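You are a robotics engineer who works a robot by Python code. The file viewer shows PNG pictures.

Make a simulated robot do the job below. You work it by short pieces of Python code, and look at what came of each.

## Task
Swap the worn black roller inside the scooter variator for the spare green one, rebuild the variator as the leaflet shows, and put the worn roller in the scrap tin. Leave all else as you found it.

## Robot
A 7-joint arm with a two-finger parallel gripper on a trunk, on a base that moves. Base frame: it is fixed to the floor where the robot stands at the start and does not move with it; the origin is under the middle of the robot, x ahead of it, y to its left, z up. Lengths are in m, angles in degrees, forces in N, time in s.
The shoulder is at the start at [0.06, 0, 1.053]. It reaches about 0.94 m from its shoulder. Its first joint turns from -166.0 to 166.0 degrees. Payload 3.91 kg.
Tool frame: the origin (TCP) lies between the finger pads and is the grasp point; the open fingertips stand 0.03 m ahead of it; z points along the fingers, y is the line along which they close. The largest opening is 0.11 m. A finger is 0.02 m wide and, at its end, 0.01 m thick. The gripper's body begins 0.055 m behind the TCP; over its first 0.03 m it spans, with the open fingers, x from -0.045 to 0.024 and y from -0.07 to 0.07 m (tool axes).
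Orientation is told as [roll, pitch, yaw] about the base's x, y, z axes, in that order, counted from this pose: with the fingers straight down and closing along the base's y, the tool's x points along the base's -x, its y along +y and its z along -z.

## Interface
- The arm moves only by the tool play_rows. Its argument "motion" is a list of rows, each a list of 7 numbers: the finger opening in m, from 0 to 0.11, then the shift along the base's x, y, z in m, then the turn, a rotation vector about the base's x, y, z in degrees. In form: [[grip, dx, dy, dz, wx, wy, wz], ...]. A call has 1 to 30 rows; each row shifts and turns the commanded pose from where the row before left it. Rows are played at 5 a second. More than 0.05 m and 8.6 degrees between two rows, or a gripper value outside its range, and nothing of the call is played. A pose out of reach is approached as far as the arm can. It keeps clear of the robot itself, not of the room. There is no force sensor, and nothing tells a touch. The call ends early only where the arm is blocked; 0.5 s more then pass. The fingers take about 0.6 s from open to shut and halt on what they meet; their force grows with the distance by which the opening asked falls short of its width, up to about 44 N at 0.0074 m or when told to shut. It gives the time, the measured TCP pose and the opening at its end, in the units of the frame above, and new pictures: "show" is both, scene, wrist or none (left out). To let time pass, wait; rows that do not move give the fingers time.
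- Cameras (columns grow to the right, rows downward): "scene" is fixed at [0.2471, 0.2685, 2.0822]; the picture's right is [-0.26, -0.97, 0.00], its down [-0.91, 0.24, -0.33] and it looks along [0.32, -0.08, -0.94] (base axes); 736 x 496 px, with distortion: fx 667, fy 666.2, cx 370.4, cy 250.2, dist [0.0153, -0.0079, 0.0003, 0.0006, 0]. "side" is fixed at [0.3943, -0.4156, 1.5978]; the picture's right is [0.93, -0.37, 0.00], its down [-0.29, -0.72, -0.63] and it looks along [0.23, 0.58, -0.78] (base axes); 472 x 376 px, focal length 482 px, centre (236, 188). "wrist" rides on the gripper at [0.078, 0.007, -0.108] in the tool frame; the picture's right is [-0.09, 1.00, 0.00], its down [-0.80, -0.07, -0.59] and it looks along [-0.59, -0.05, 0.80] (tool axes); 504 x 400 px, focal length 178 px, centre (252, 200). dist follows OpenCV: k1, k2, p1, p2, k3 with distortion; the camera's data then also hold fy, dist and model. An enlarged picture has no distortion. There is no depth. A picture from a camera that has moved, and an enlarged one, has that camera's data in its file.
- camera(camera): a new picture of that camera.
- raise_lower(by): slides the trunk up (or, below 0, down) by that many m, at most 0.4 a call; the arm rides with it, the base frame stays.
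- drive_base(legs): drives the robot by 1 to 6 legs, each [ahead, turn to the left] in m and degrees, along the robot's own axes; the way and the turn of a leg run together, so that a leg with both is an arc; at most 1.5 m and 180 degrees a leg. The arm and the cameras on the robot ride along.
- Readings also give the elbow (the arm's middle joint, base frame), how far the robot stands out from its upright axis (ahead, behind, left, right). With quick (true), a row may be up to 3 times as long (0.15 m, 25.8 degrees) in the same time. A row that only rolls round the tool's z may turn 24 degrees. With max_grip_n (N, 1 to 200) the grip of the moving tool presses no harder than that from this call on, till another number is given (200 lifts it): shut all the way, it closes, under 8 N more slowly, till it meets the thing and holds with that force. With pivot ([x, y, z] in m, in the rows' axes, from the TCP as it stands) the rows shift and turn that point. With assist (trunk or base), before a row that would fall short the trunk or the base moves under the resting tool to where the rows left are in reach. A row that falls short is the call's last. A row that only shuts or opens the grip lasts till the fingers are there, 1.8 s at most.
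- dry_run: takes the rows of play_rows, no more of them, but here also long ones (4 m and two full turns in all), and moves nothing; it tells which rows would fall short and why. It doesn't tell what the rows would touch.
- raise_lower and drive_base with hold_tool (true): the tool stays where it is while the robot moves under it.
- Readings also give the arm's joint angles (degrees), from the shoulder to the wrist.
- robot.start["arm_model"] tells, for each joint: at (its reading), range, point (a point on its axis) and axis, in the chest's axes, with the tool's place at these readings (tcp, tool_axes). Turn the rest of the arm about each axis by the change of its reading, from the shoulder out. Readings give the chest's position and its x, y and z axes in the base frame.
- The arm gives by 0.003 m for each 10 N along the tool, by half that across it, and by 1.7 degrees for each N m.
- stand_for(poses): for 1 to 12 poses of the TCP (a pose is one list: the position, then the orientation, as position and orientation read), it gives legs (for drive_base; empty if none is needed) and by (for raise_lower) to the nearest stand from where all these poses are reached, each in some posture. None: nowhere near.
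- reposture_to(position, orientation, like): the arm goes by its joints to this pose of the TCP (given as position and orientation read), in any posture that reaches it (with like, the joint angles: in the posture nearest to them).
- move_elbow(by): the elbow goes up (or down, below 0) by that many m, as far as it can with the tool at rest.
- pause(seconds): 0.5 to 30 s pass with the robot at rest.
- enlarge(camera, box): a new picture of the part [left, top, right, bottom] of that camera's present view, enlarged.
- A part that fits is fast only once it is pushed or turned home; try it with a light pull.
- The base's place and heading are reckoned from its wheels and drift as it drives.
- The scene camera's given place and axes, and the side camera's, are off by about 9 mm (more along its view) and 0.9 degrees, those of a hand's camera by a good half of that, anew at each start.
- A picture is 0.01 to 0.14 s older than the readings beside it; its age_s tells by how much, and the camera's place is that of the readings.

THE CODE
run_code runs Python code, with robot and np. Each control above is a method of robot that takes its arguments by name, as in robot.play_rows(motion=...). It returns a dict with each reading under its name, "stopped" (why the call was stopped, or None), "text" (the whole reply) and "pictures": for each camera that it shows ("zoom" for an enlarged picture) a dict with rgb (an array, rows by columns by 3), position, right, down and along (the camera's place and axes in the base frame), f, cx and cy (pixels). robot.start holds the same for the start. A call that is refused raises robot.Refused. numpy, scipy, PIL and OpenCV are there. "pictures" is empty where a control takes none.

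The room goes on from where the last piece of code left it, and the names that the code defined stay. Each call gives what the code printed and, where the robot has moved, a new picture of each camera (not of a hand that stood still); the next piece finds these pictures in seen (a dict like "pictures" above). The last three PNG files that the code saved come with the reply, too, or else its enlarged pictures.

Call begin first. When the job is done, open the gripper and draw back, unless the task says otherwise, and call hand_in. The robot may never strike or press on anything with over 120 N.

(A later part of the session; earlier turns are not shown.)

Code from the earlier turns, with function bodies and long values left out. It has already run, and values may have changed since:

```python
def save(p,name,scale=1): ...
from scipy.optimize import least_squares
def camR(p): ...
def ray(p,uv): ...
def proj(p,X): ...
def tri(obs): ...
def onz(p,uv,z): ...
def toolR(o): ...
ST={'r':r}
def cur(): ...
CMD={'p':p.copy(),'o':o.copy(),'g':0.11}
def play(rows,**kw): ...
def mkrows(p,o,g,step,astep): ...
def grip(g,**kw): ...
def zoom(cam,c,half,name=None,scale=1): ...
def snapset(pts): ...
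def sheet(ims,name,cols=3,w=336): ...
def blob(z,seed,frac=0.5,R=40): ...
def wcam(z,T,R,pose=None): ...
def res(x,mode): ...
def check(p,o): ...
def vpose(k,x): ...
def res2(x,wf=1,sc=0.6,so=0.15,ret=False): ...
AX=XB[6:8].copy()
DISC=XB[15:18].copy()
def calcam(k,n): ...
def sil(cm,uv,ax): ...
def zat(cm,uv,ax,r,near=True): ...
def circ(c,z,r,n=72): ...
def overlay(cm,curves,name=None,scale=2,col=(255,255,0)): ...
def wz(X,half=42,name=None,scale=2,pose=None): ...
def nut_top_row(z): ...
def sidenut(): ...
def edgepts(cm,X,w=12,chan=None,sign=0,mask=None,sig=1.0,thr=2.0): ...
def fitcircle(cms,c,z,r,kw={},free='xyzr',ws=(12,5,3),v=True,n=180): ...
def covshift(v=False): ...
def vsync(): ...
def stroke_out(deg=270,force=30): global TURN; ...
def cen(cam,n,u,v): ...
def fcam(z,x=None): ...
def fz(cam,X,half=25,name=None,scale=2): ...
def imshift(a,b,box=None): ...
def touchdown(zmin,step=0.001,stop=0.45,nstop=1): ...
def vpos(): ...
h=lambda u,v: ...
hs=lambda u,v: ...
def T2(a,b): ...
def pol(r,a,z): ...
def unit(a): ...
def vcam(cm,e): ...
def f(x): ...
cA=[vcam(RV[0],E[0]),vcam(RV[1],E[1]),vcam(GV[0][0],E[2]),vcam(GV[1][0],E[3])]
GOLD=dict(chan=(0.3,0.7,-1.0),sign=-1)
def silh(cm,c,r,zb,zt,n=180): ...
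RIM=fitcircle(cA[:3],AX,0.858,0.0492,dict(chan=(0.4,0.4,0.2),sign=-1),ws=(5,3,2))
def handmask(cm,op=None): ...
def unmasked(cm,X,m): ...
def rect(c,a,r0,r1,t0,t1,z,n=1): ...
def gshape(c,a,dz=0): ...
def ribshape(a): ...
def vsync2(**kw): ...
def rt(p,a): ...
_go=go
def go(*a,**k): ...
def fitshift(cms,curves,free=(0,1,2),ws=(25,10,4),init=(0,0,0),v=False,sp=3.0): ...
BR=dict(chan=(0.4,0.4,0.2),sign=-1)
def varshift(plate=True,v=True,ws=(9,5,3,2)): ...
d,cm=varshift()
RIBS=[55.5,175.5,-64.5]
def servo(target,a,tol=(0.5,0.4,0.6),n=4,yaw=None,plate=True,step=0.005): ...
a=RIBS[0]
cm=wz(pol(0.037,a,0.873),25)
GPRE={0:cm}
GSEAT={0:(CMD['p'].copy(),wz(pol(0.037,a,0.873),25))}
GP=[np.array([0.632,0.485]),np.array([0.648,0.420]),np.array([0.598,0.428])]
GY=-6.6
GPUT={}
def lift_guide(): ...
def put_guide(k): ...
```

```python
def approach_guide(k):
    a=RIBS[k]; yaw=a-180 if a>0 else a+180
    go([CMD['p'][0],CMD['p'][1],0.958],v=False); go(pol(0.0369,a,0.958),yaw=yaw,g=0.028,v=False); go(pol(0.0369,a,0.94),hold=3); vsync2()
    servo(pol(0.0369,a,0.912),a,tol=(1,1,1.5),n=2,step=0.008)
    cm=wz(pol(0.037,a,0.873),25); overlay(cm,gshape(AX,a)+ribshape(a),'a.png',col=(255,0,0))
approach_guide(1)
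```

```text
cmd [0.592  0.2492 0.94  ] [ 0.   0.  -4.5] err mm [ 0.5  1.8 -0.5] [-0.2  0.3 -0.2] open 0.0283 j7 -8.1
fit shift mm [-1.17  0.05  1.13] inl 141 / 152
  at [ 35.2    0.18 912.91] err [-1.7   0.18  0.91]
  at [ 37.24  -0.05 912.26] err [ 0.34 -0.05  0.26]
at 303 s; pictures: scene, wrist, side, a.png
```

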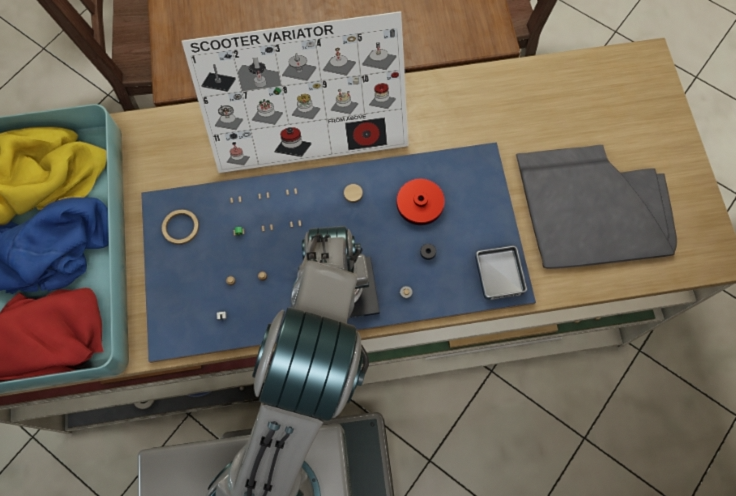

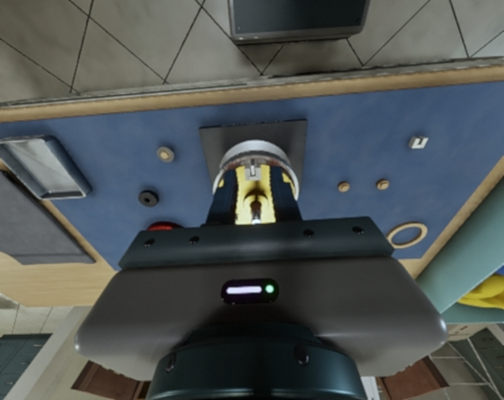

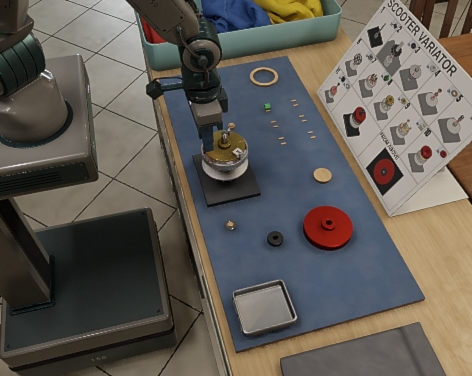

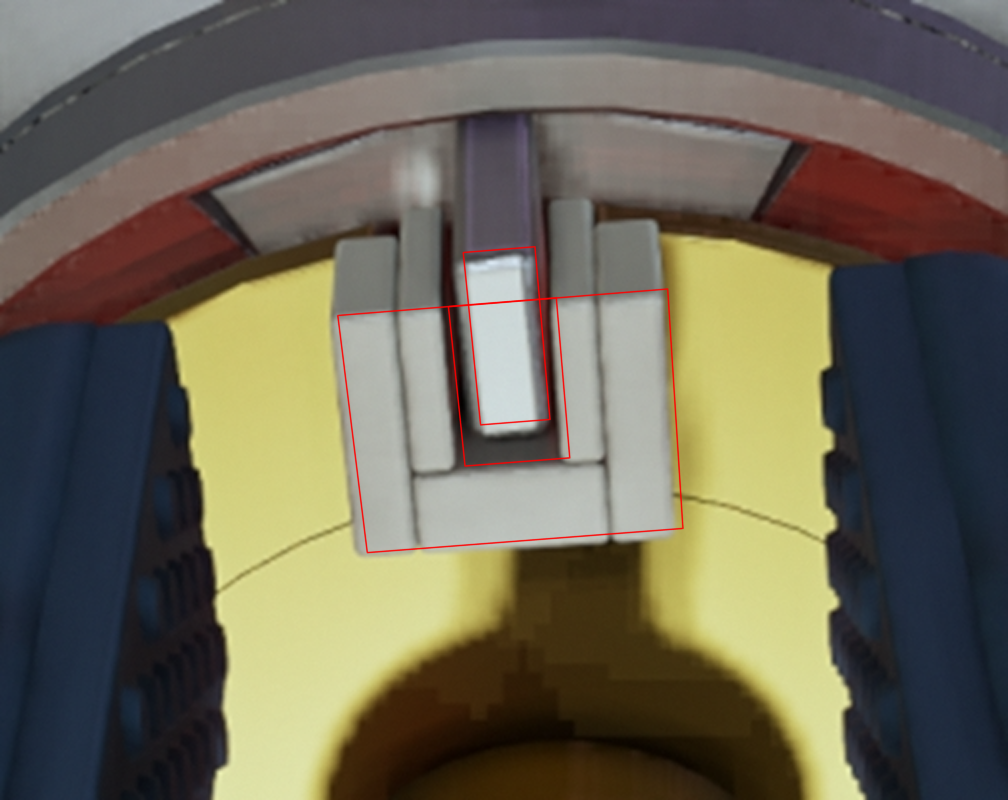

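```python
def take_guide(k,dt=0.0):
    a=RIBS[k]
    servo(pol(0.0369,a,0.9005)+dt*unit(a+90),a,tol=(0.6,0.45,0.8))
    GPRE[k]=wz(pol(0.037,a,0.873),25)
    r=grip(0.0,max_grip_n=10); assert 0.0145<r['opening']<0.0165
    vsync2(); print(rt(CMD['p'],a)); GSEAT[k]=(CMD['p'].copy(),wz(pol(0.037,a,0.873),25))
    go(d=[0,0,0.005],step=0.0015,hold=3,v=False); c=wz(pol(0.037,a,0.873),25)
    sheet([GPRE[k],GSEAT[k][1],c],'b.png',cols=3,w=500)
take_guide(1,0.0003); lift_guide(); put_guide(1)
```

```text
at [ 38.    -0.03 901.59] err [ 1.1  -0.33  1.09]
  at [ 36.44   0.22 899.64] err [-0.46 -0.08 -0.86]
  at [ 36.49   0.24 899.78] err [-0.41 -0.06 -0.72]
grip 0.0 -> 0.0154 err mm [-1.1  2.1  0.1] None
fit shift mm [-0.06 -0.1  -0.67] inl 139 / 145
[ 36.44   0.13 900.45]
cmd [0.648 0.42  0.958] [ 0.   0.  -6.6] err mm [-1.8  0.5 -0.6] [0.  0.3 0.2] open 0.0154 j7 20.2
cmd [0.648 0.42  0.807] [ 0.   0.  -6.6] err mm [-0.6  0.8  0.1] [0.  0.3 0.2] open 0.0154 j7 38.6
touchdown [(np.float64(0.8055), 1.18), (np.float64(0.804), 1.71), (np.float64(0.8025), 1.69), (np.float64(0.801), 1.55), (np.float64(0.7995), 2.1), (np.float64(0.798), 0.68), (np.float64(0.7965), -0.14), (np.float64(0.795), 0.42)] moved 9.19
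grip 0.028 -> 0.0284 err mm [-1.8  0.6 -0.5] None
cmd [0.648 0.42  0.822] [ 0.   0.  -6.6] err mm [-2.6  0.4 -1. ] [0.  0.2 0.1] open 0.0284 j7 37.0
at 325 s; pictures: scene, wrist, side, b.png, a.png
```

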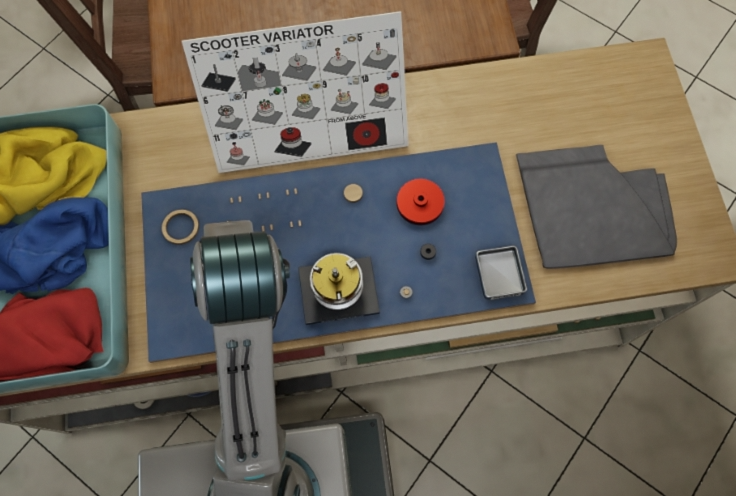

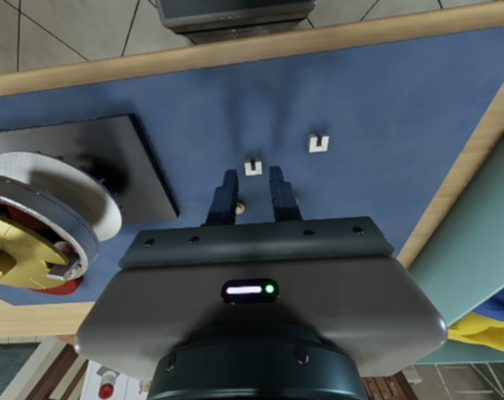

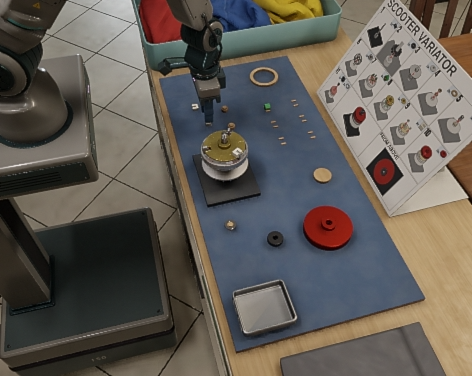

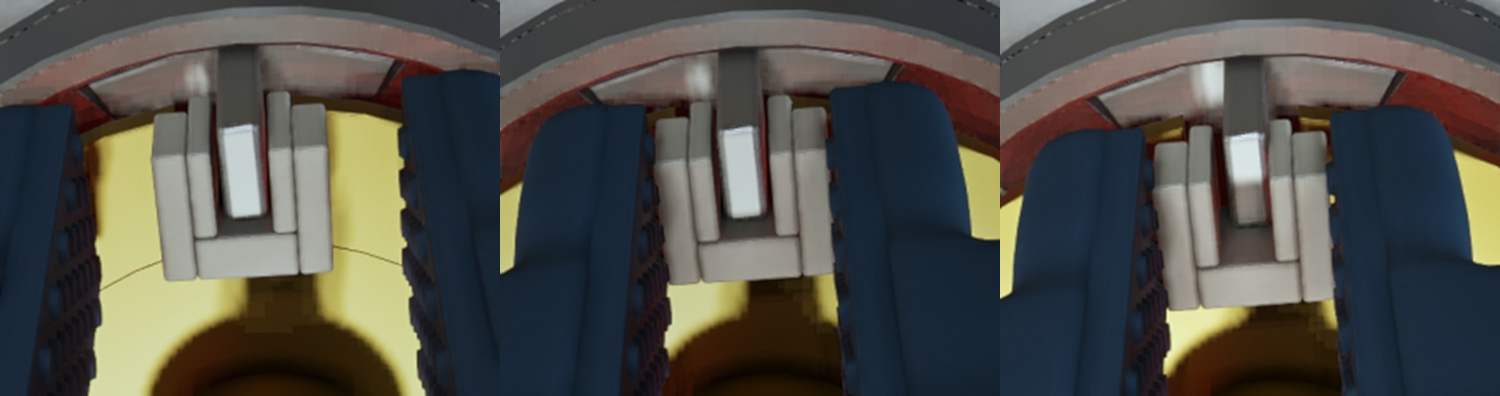

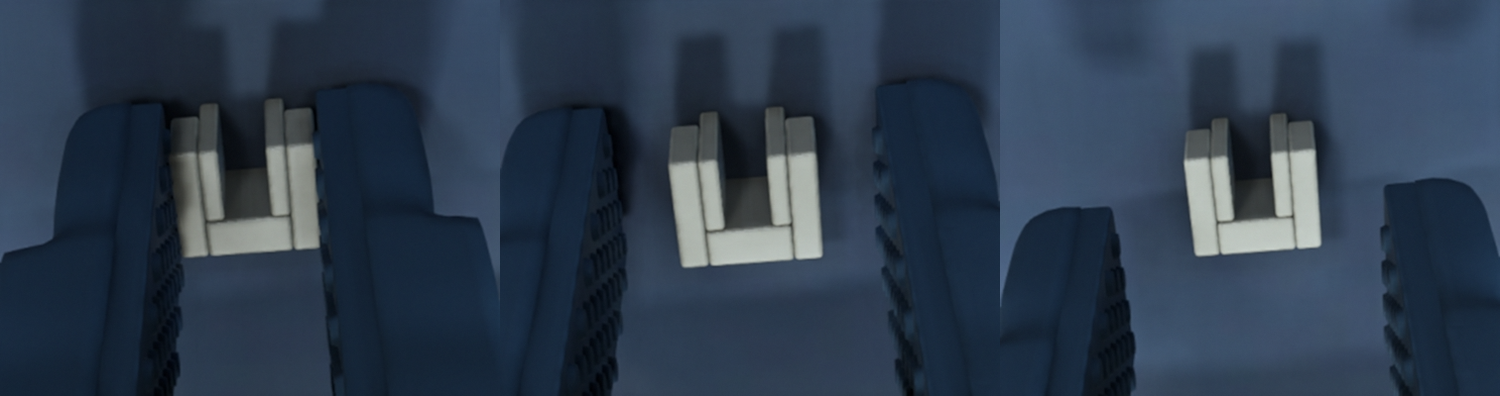

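```python
approach_guide(2); print(ST['r']['elbow'],ST['r']['joint angles'])
```

```text
cmd [0.6446 0.213  0.94  ] [  0.    0.  115.5] err mm [-1.4  1.5 -1.3] [ 0.  -0.2  0.1] open 0.0284 j7 -107.9
fit shift mm [ 2.2  -2.41 -0.39] inl 194 / 203
  at [ 37.46  -0.69 912.12] err [ 0.56 -0.69  0.12]
[0.3648, 0.1888, 1.3252] [69.3, 41.1, 58.1, 117.4, -47.4, 49.1, -105.4]
at 333 s; pictures: scene, wrist, side, a.png
```

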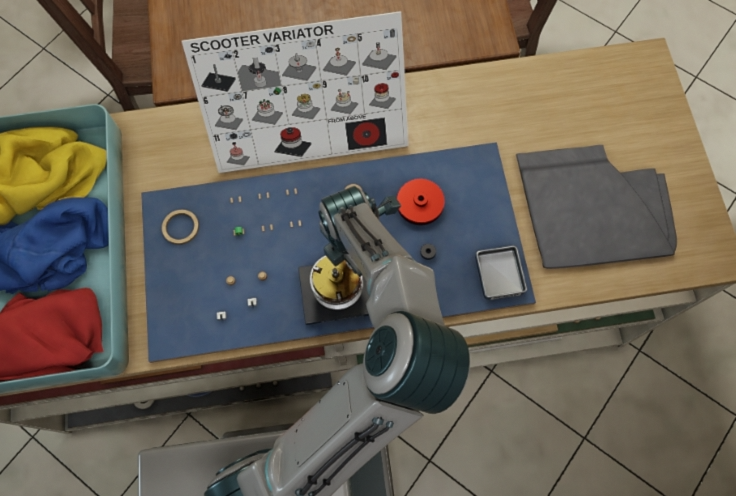

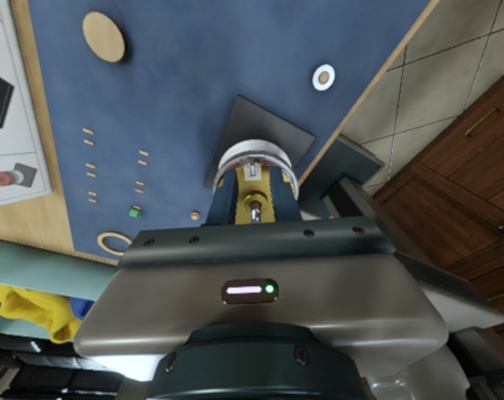

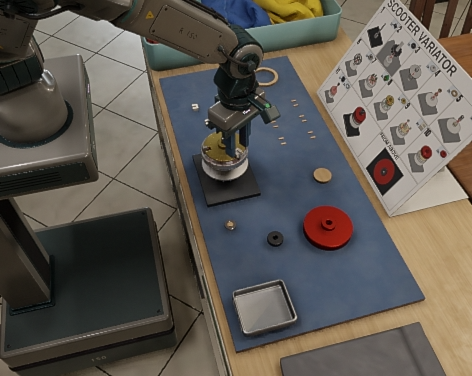

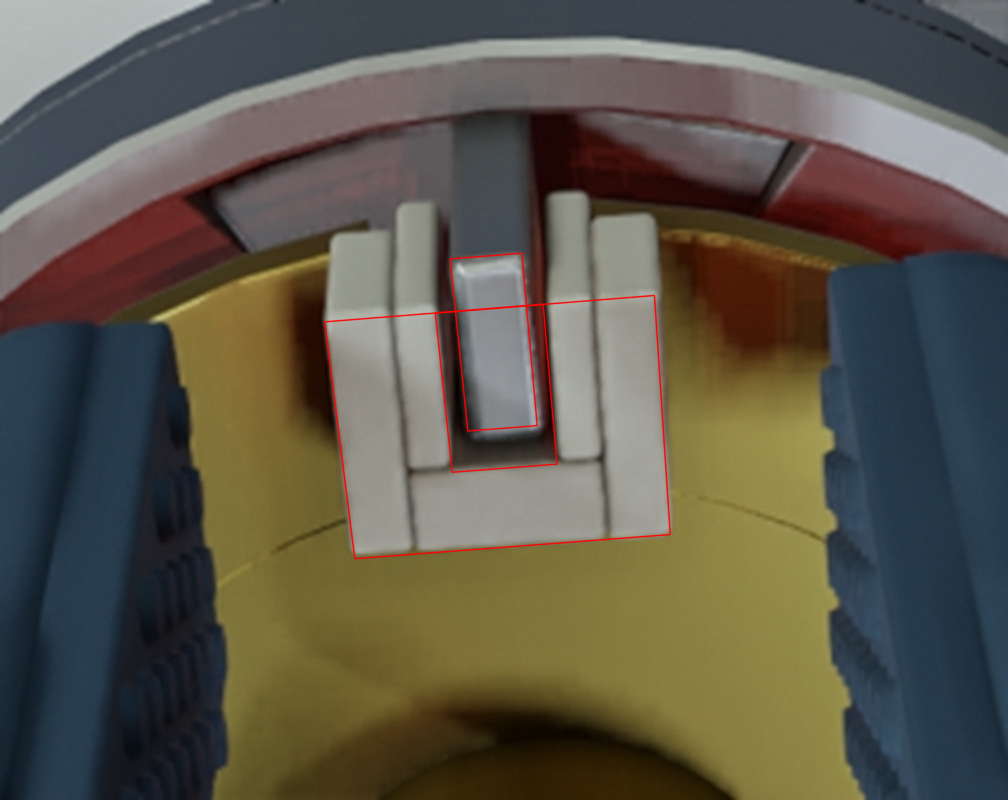

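```python
take_guide(2,0.0); lift_guide(); put_guide(2)
```

```text
at [ 37.2    0.23 901.75] err [0.3  0.23 1.25]
  at [ 36.64   0.81 900.53] err [-0.26  0.81  0.03]
  at [ 36.69  -0.66 900.23] err [-0.21 -0.66 -0.27]
  at [ 36.74  -0.59 900.28] err [-0.16 -0.59 -0.22]
grip 0.0 -> 0.0152 err mm [-0.3  1.1 -2.5] None
fit shift mm [-0.01 -0.16  0.94] inl 149 / 162
[ 36.6   -0.51 899.34]
cmd [0.598 0.428 0.958] [ 0.   0.  -6.6] err mm [ 0.5 -1.5 -1.1] [-0.1  0.3  0.1] open 0.0152 j7 18.3
cmd [0.598 0.428 0.807] [ 0.   0.  -6.6] err mm [ 0.2 -0.4 -2.2] [-0.2  0.   0.2] open 0.0152 j7 47.3
touchdown [(np.float64(0.8055), 1.03), (np.float64(0.804), 1.04), (np.float64(0.8025), 2.03), (np.float64(0.801), 1.76), (np.float64(0.7995), 1.91), (np.float64(0.798), 0.95), (np.float64(0.7965), 0.04), (np.float64(0.795), 0.03)] moved 8.78
grip 0.028 -> 0.0282 err mm [ 0.7  0.  -3.4] None
cmd [0.598 0.428 0.822] [ 0.   0.  -6.6] err mm [ 0.7 -0.3 -0.9] [-0.1 -0.1  0.2] open 0.0282 j7 44.9
at 358 s; pictures: scene, wrist, side, b.png, a.png
```

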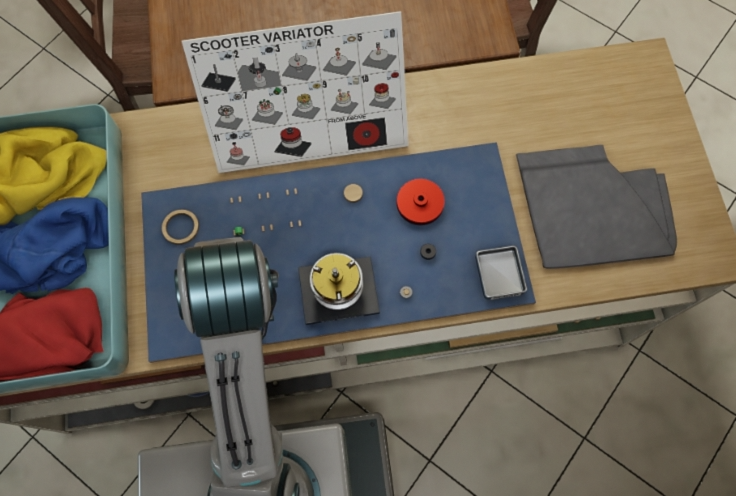

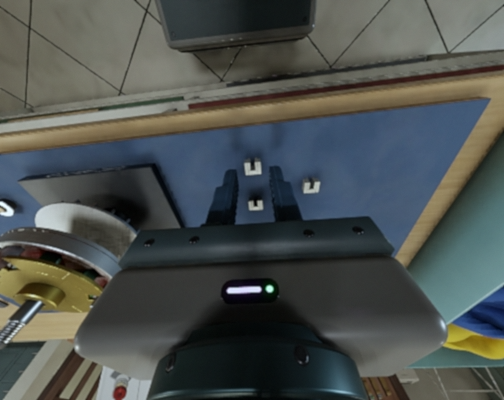

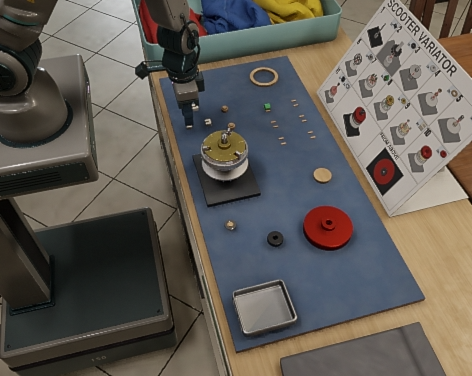

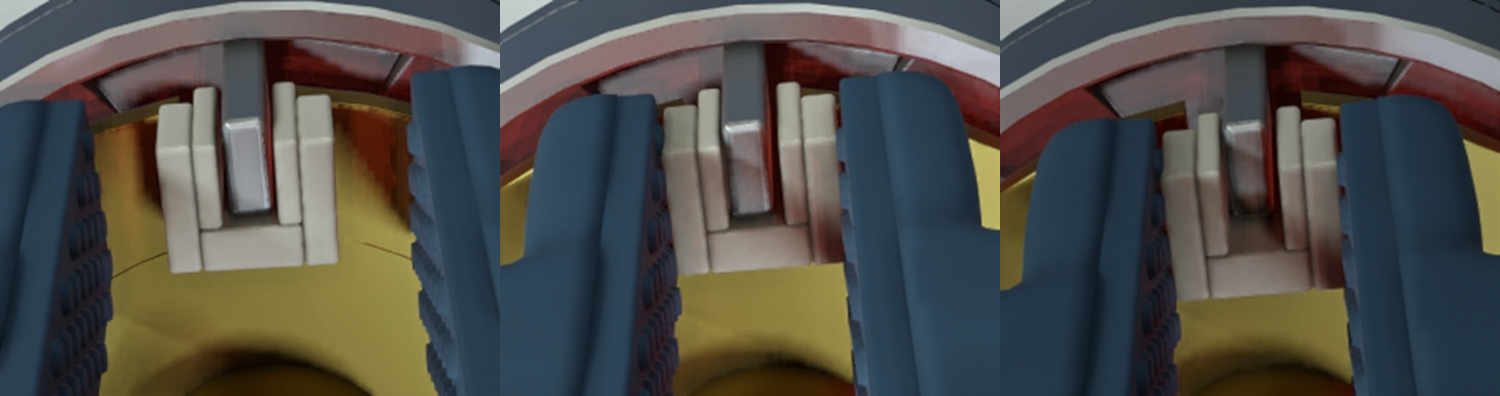

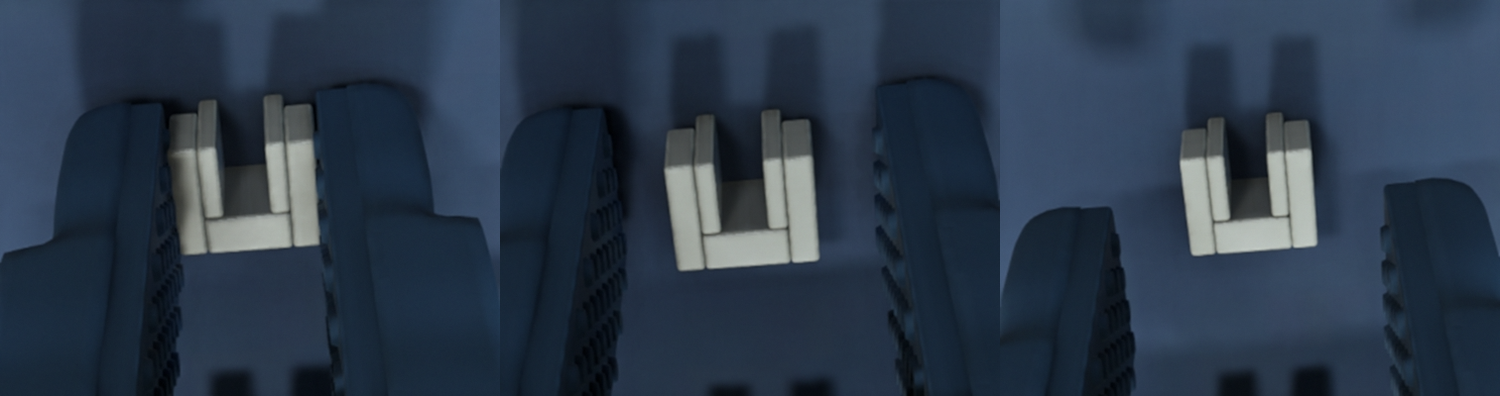

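```python
PLREF_side=fz('side',[*AX,0.865],35); PLREF_scene=fz('scene',[*AX,0.87],40,'a.png',1.5)
go([CMD['p'][0],CMD['p'][1],0.958],v=False); go([*AX,0.958],yaw=-4.5,g=0.04,v=False); go([*AX,0.94],hold=3); vsync2()
servo(np.array([*AX,0.912]),175.5,tol=(1,1,1.5),n=2,step=0.008)
servo(np.array([*AX,0.8998]),175.5,tol=(0.5,0.45,0.8))
grip(0.0,max_grip_n=22); cm=vsync2(); print(rt(CMD['p'],175.5)); PLSEAT=(CMD['p'].copy(),cm); save(cm,'b.png',2)
go(d=[0,0,0.006],step=0.0015,hold=3); fz('side',[*AX,0.865],35,'c.png');
```

```text
cmd [0.6288 0.2463 0.94  ] [ 0.   0.  -4.5] err mm [ 0.8 -0.9 -2.5] [-0.1  0.3 -0.1] open 0.0403 j7 -2.5
fit shift mm [-1.25  0.84  1.48] inl 283 / 308
  at [  0.45   0.46 912.43] err [0.45 0.46 0.43]
  at [  0.15   0.23 900.15] err [0.15 0.23 0.35]
grip 0.0 -> 0.0274 err mm [-0.2  1.4 -0.9] None
fit shift mm [ 0.02 -0.14 -0.22] inl 176 / 195
[  0.18   0.09 900.37]
cmd [0.6286 0.2462 0.9064] [ 0.   0.  -4.5] err mm [-0.7  0.2  0.9] [-0.2  0.4  0. ] open 0.0274 j7 0.6
at 367 s; pictures: scene, wrist, side, a.png, b.png, c.png
```

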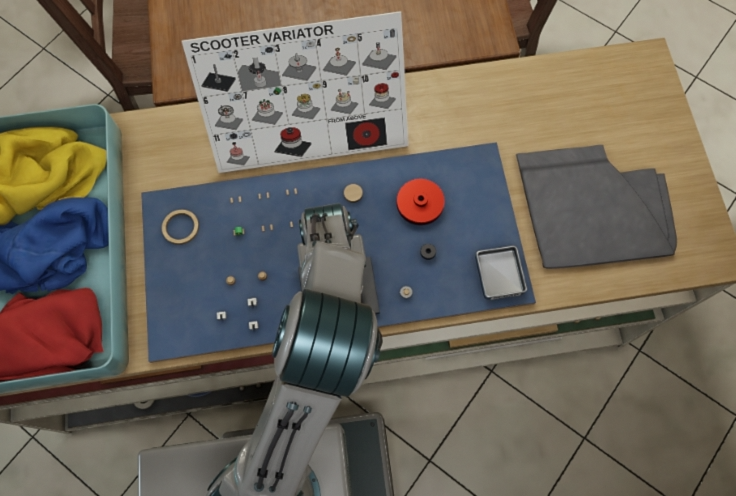

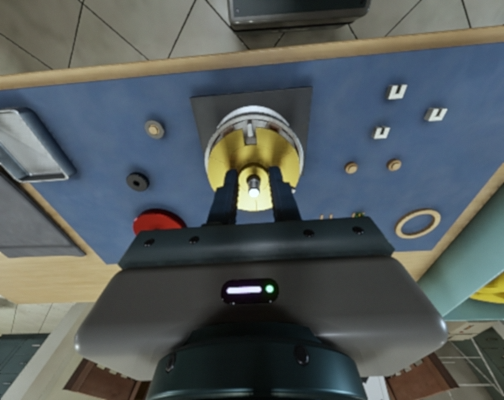

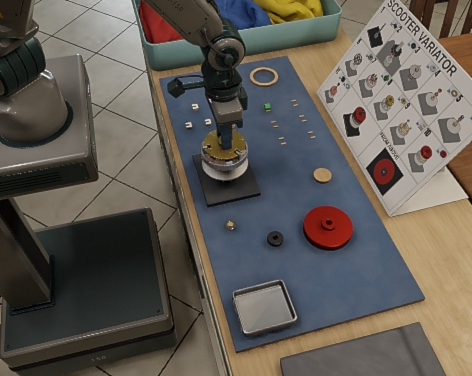

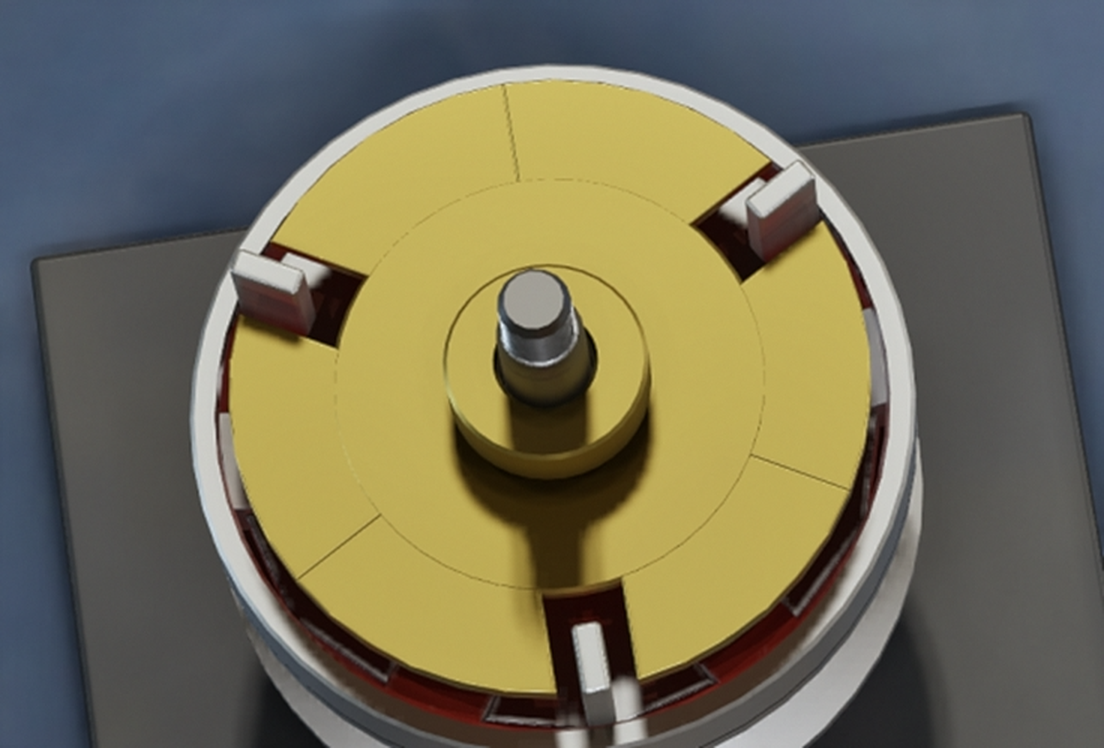

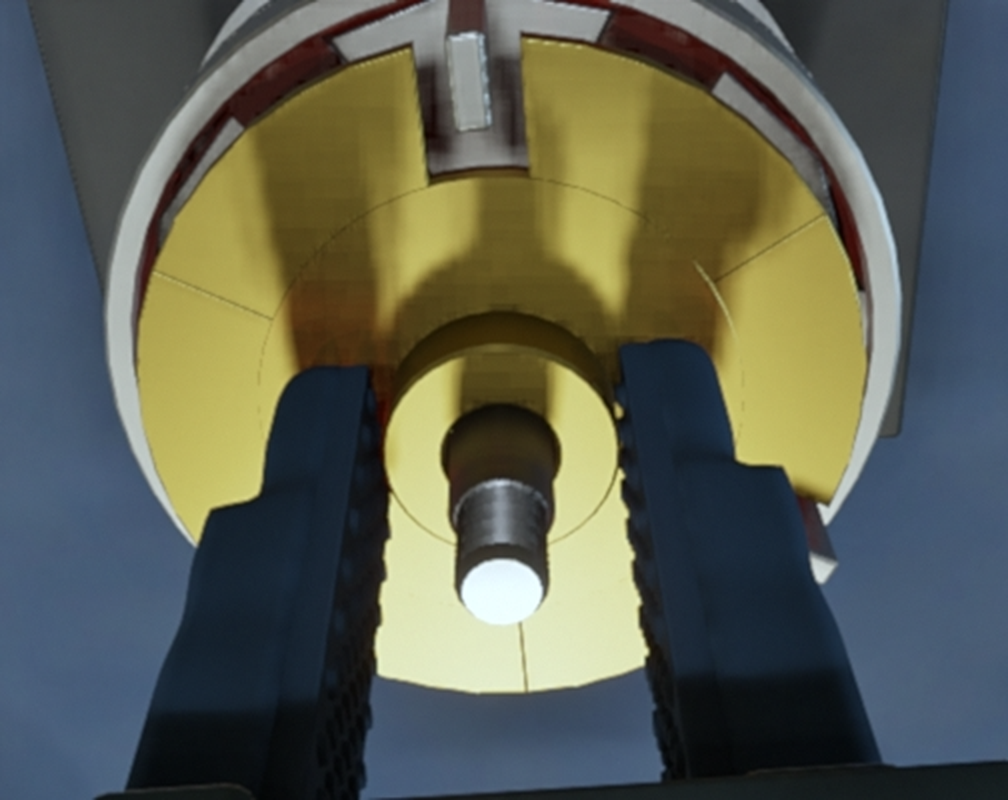

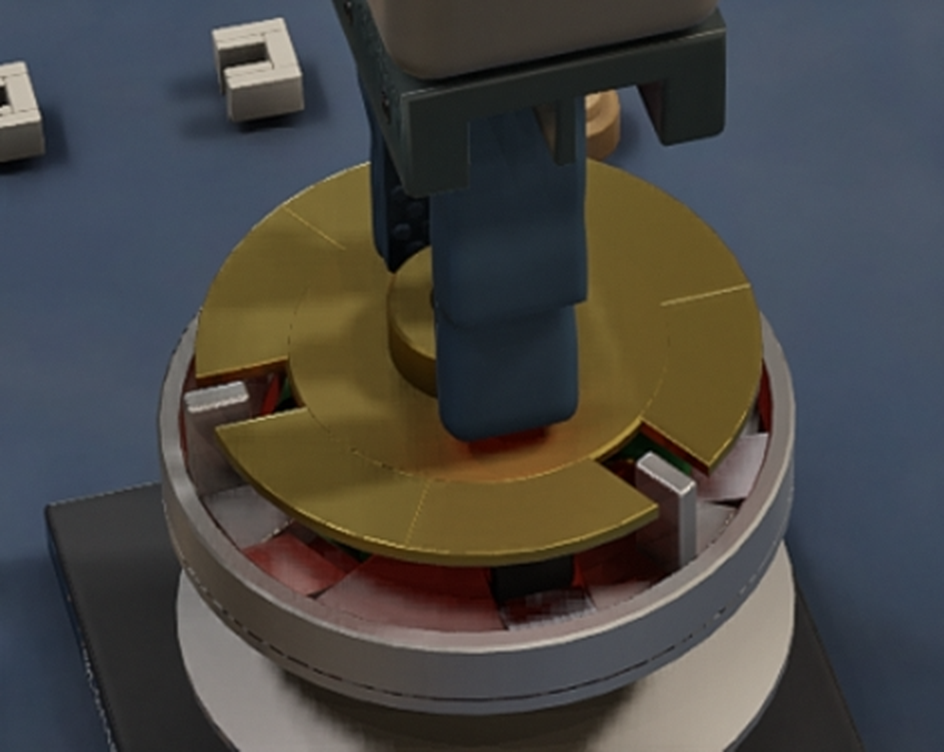

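```python
go(d=[0,0,0.024],step=0.003,v=False); go(d=[0,0,0.035],step=0.006,hold=2)
PLH=wz([*AX,0.90],64)
fz('side',[*AX,0.90],45,'a.png')
go([DISC[0],DISC[1],0.965],step=0.02); go([DISC[0],DISC[1],0.83],step=0.025,hold=3)
fz('side',[DISC[0],DISC[1],0.785],35,'b.png'); fz('scene',[*AX,0.86],40,'c.png',1.5);
```

```text
cmd [0.6286 0.2462 0.9654] [ 0.   0.  -4.5] err mm [-0.6  0.9 -2.2] [-0.2  0.3  0. ] open 0.0274 j7 -4.7
cmd [0.8326 0.1672 0.965 ] [ 0.   0.  -4.5] err mm [-1.5  0.5 -0.8] [-0.2  0.2  0. ] open 0.0274 j7 -4.5
cmd [0.8326 0.1672 0.83  ] [ 0.   0.  -4.5] err mm [ 0.3  1.3 -0.5] [-0.2  0.2  0. ] open 0.0274 j7 -2.1
at 376 s; pictures: scene, wrist, side, a.png, b.png, c.png
```

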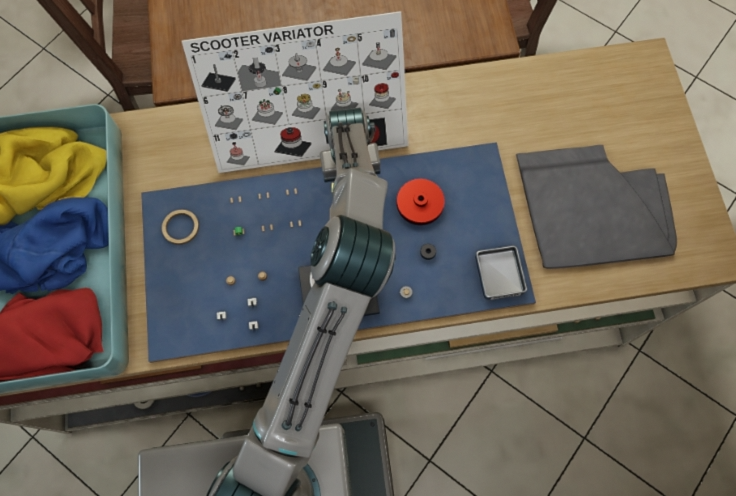

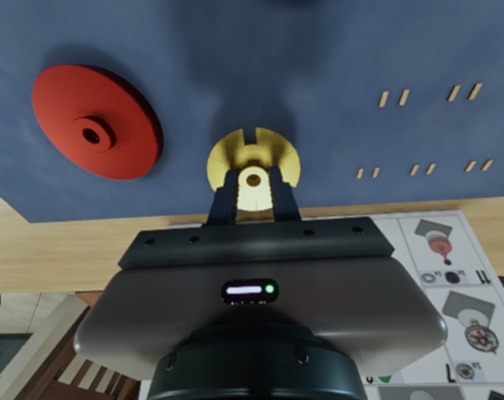

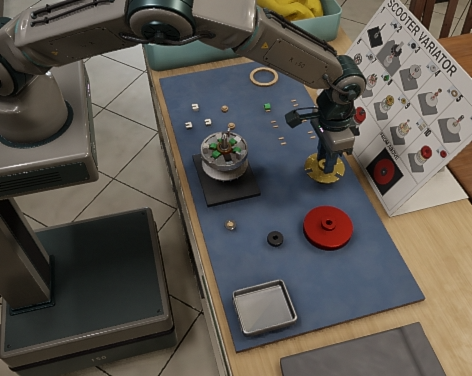

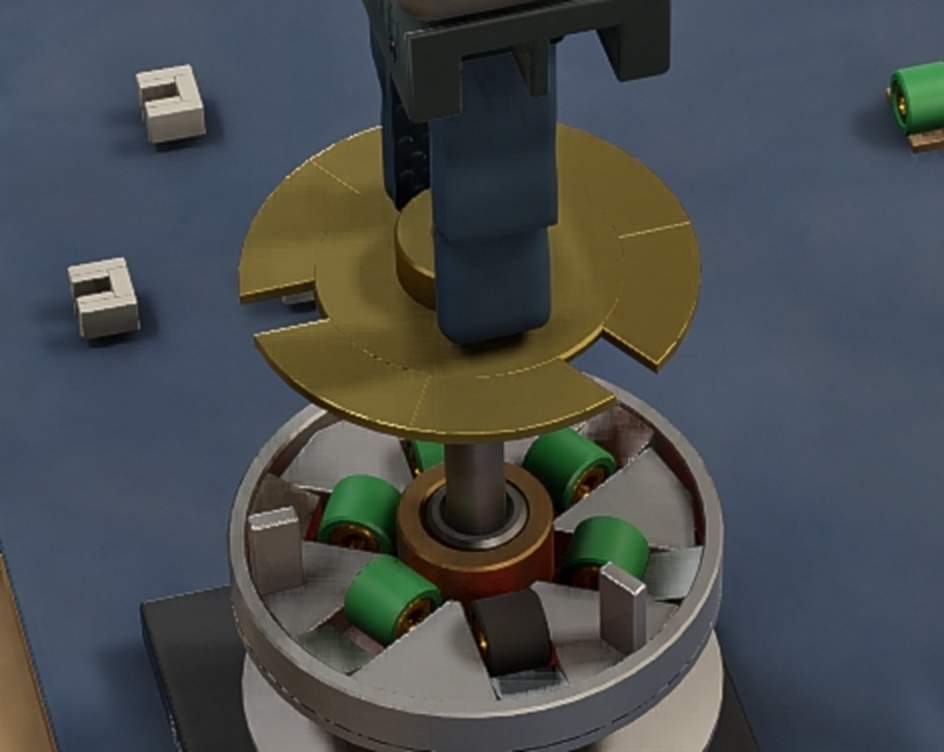

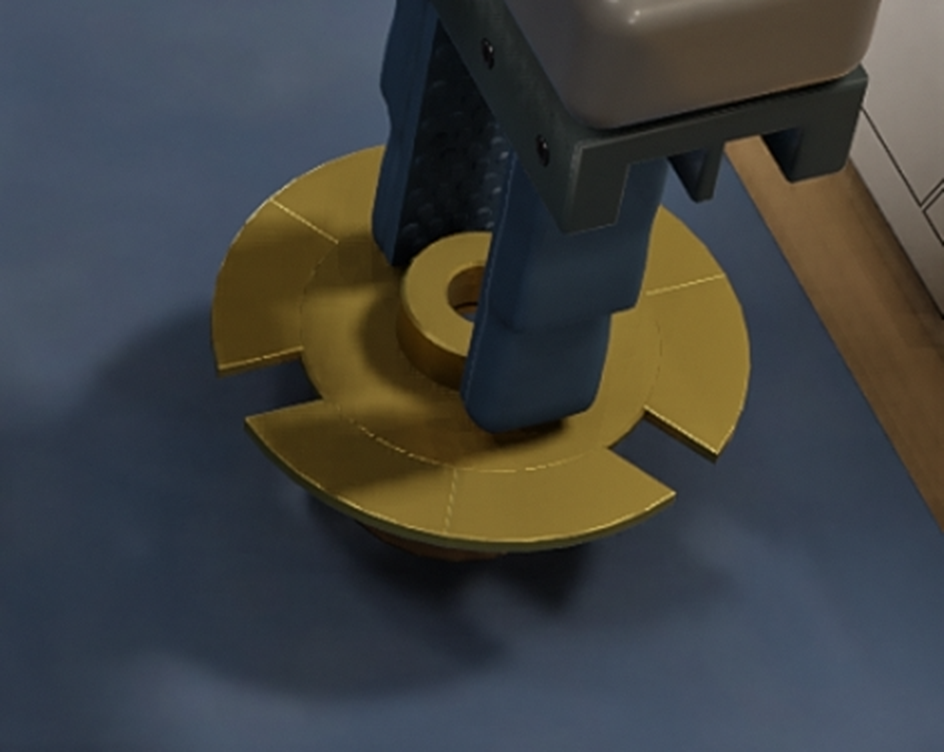

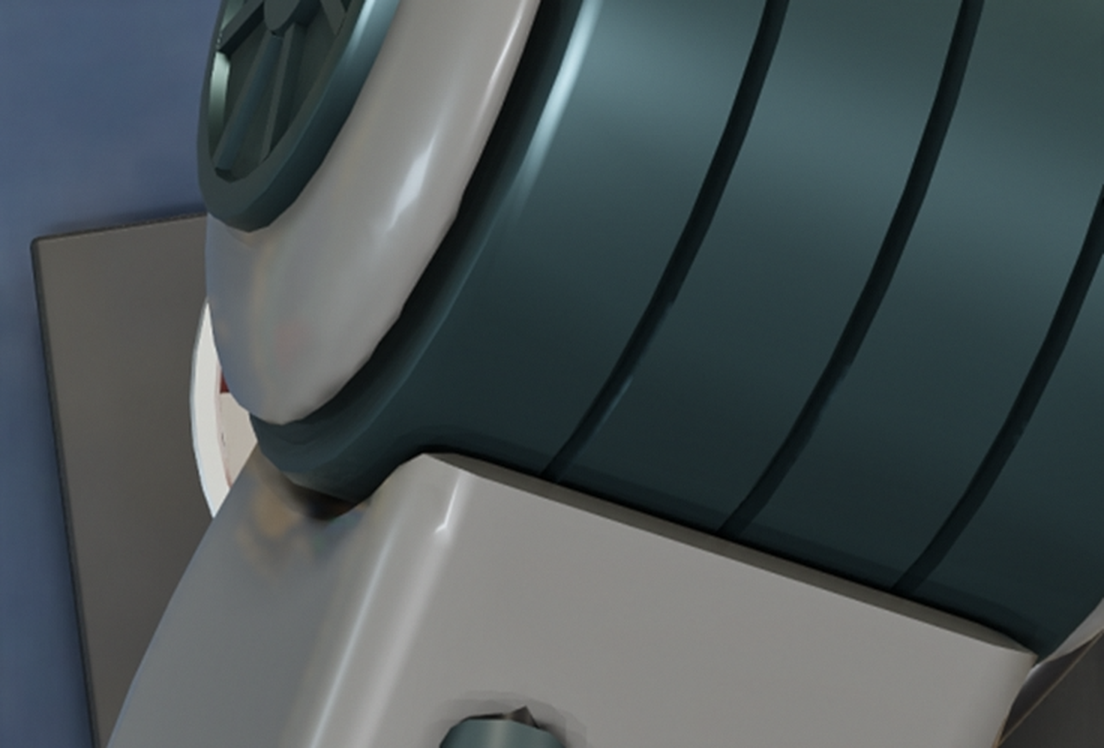

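```python
go([DISC[0],DISC[1],0.816],step=0.005,hold=3)
o=touchdown(0.7995,step=0.0015,nstop=2)
fz('side',[DISC[0],DISC[1],0.775],35,'a.png');
```

```text
cmd [0.8326 0.1672 0.816 ] [ 0.   0.  -4.5] err mm [-0.8  0.6 -0.4] [-0.2  0.2  0. ] open 0.0274 j7 -1.0
touchdown [(np.float64(0.8145), 1.4), (np.float64(0.813), 1.55), (np.float64(0.8115), 1.91), (np.float64(0.81), 1.94), (np.float64(0.8085), 2.28), (np.float64(0.807), 1.05), (np.float64(0.8055), 0.01), (np.float64(0.804), 0.01)] moved 10.15
at 382 s; pictures: scene, wrist, side, a.png
```

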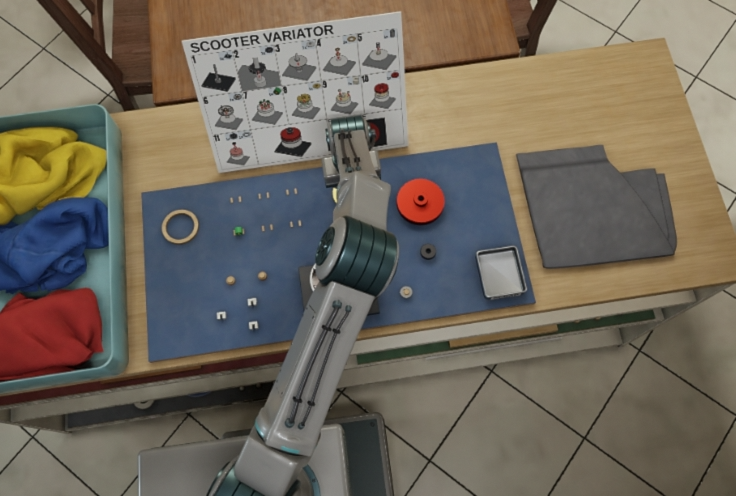

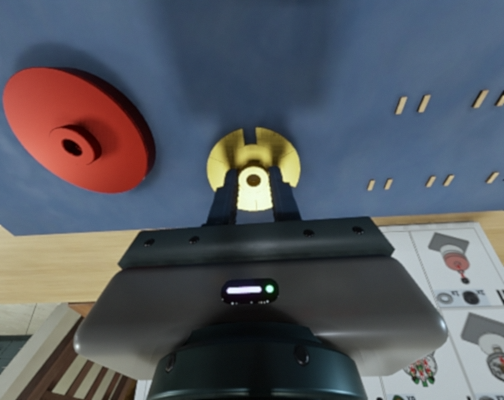

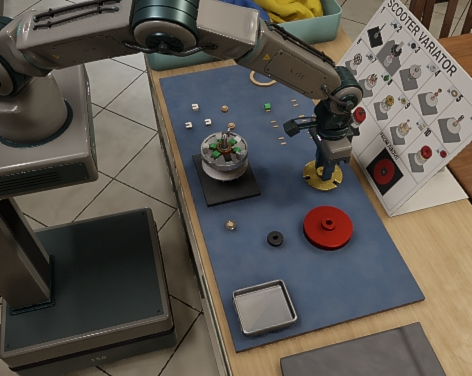

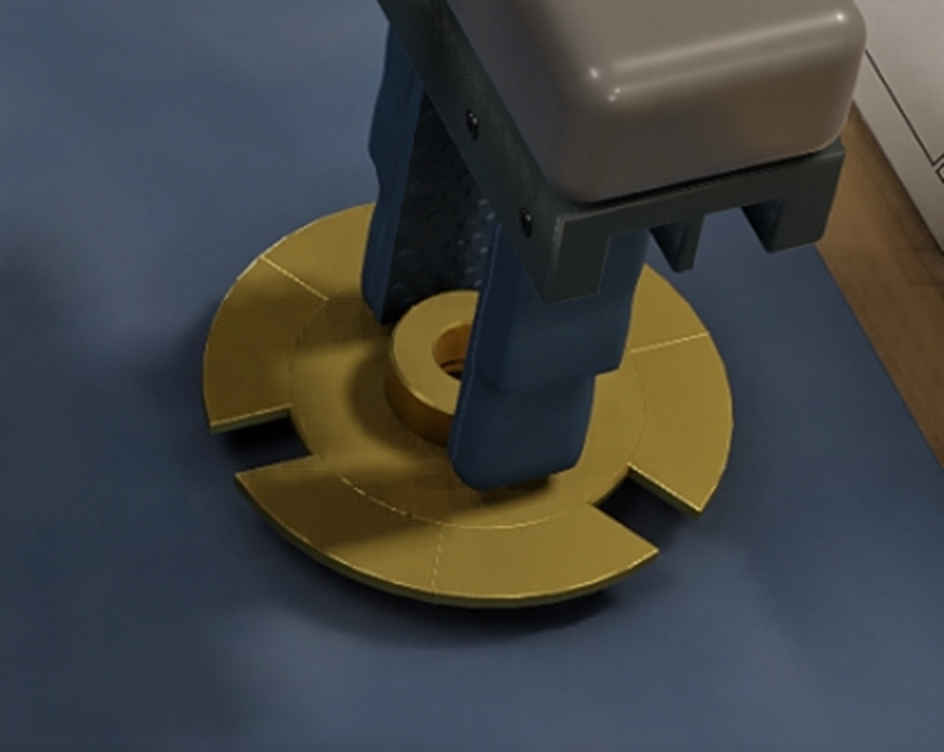

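```python
go(d=[0,0,0.002],hold=3); PL_PUT=(CMD['p'].copy(),cur()[0],wz([DISC[0],DISC[1],0.78],64)); grip(0.04)
go(d=[0,0,0.03],step=0.008); go([DISC[0],DISC[1],0.90],v=False)
GR=np.array([0.806,0.416,0.772])
go([GR[0],GR[1],0.90],yaw=-6.6,v=False); go([GR[0],GR[1],0.85],hold=3)
SPV=[wz(GR,30,name='b.png')]
IN_scene=fz('scene',[*AX,0.86],36,'a.png',1.5); IN_side=fz('side',[*AX,0.86],28,'c.png')
```

```text
cmd [0.8326 0.1672 0.806 ] [ 0.   0.  -4.5] err mm [-0.9 -0.3  1. ] [-0.2  0.2  0. ] open 0.0274 j7 -0.9
grip 0.04 -> 0.0404 err mm [-1.8  1.   0.2] None
cmd [0.8326 0.1672 0.836 ] [ 0.   0.  -4.5] err mm [-1.   0.4 -0.7] [-0.2  0.2  0. ] open 0.0404 j7 -1.7
cmd [0.806 0.416 0.85 ] [ 0.   0.  -6.6] err mm [-0.3  1.1  0.1] [ 0.2 -0.1  0.3] open 0.0404 j7 28.2
at 389 s; pictures: scene, wrist, side, b.png, a.png, c.png
```

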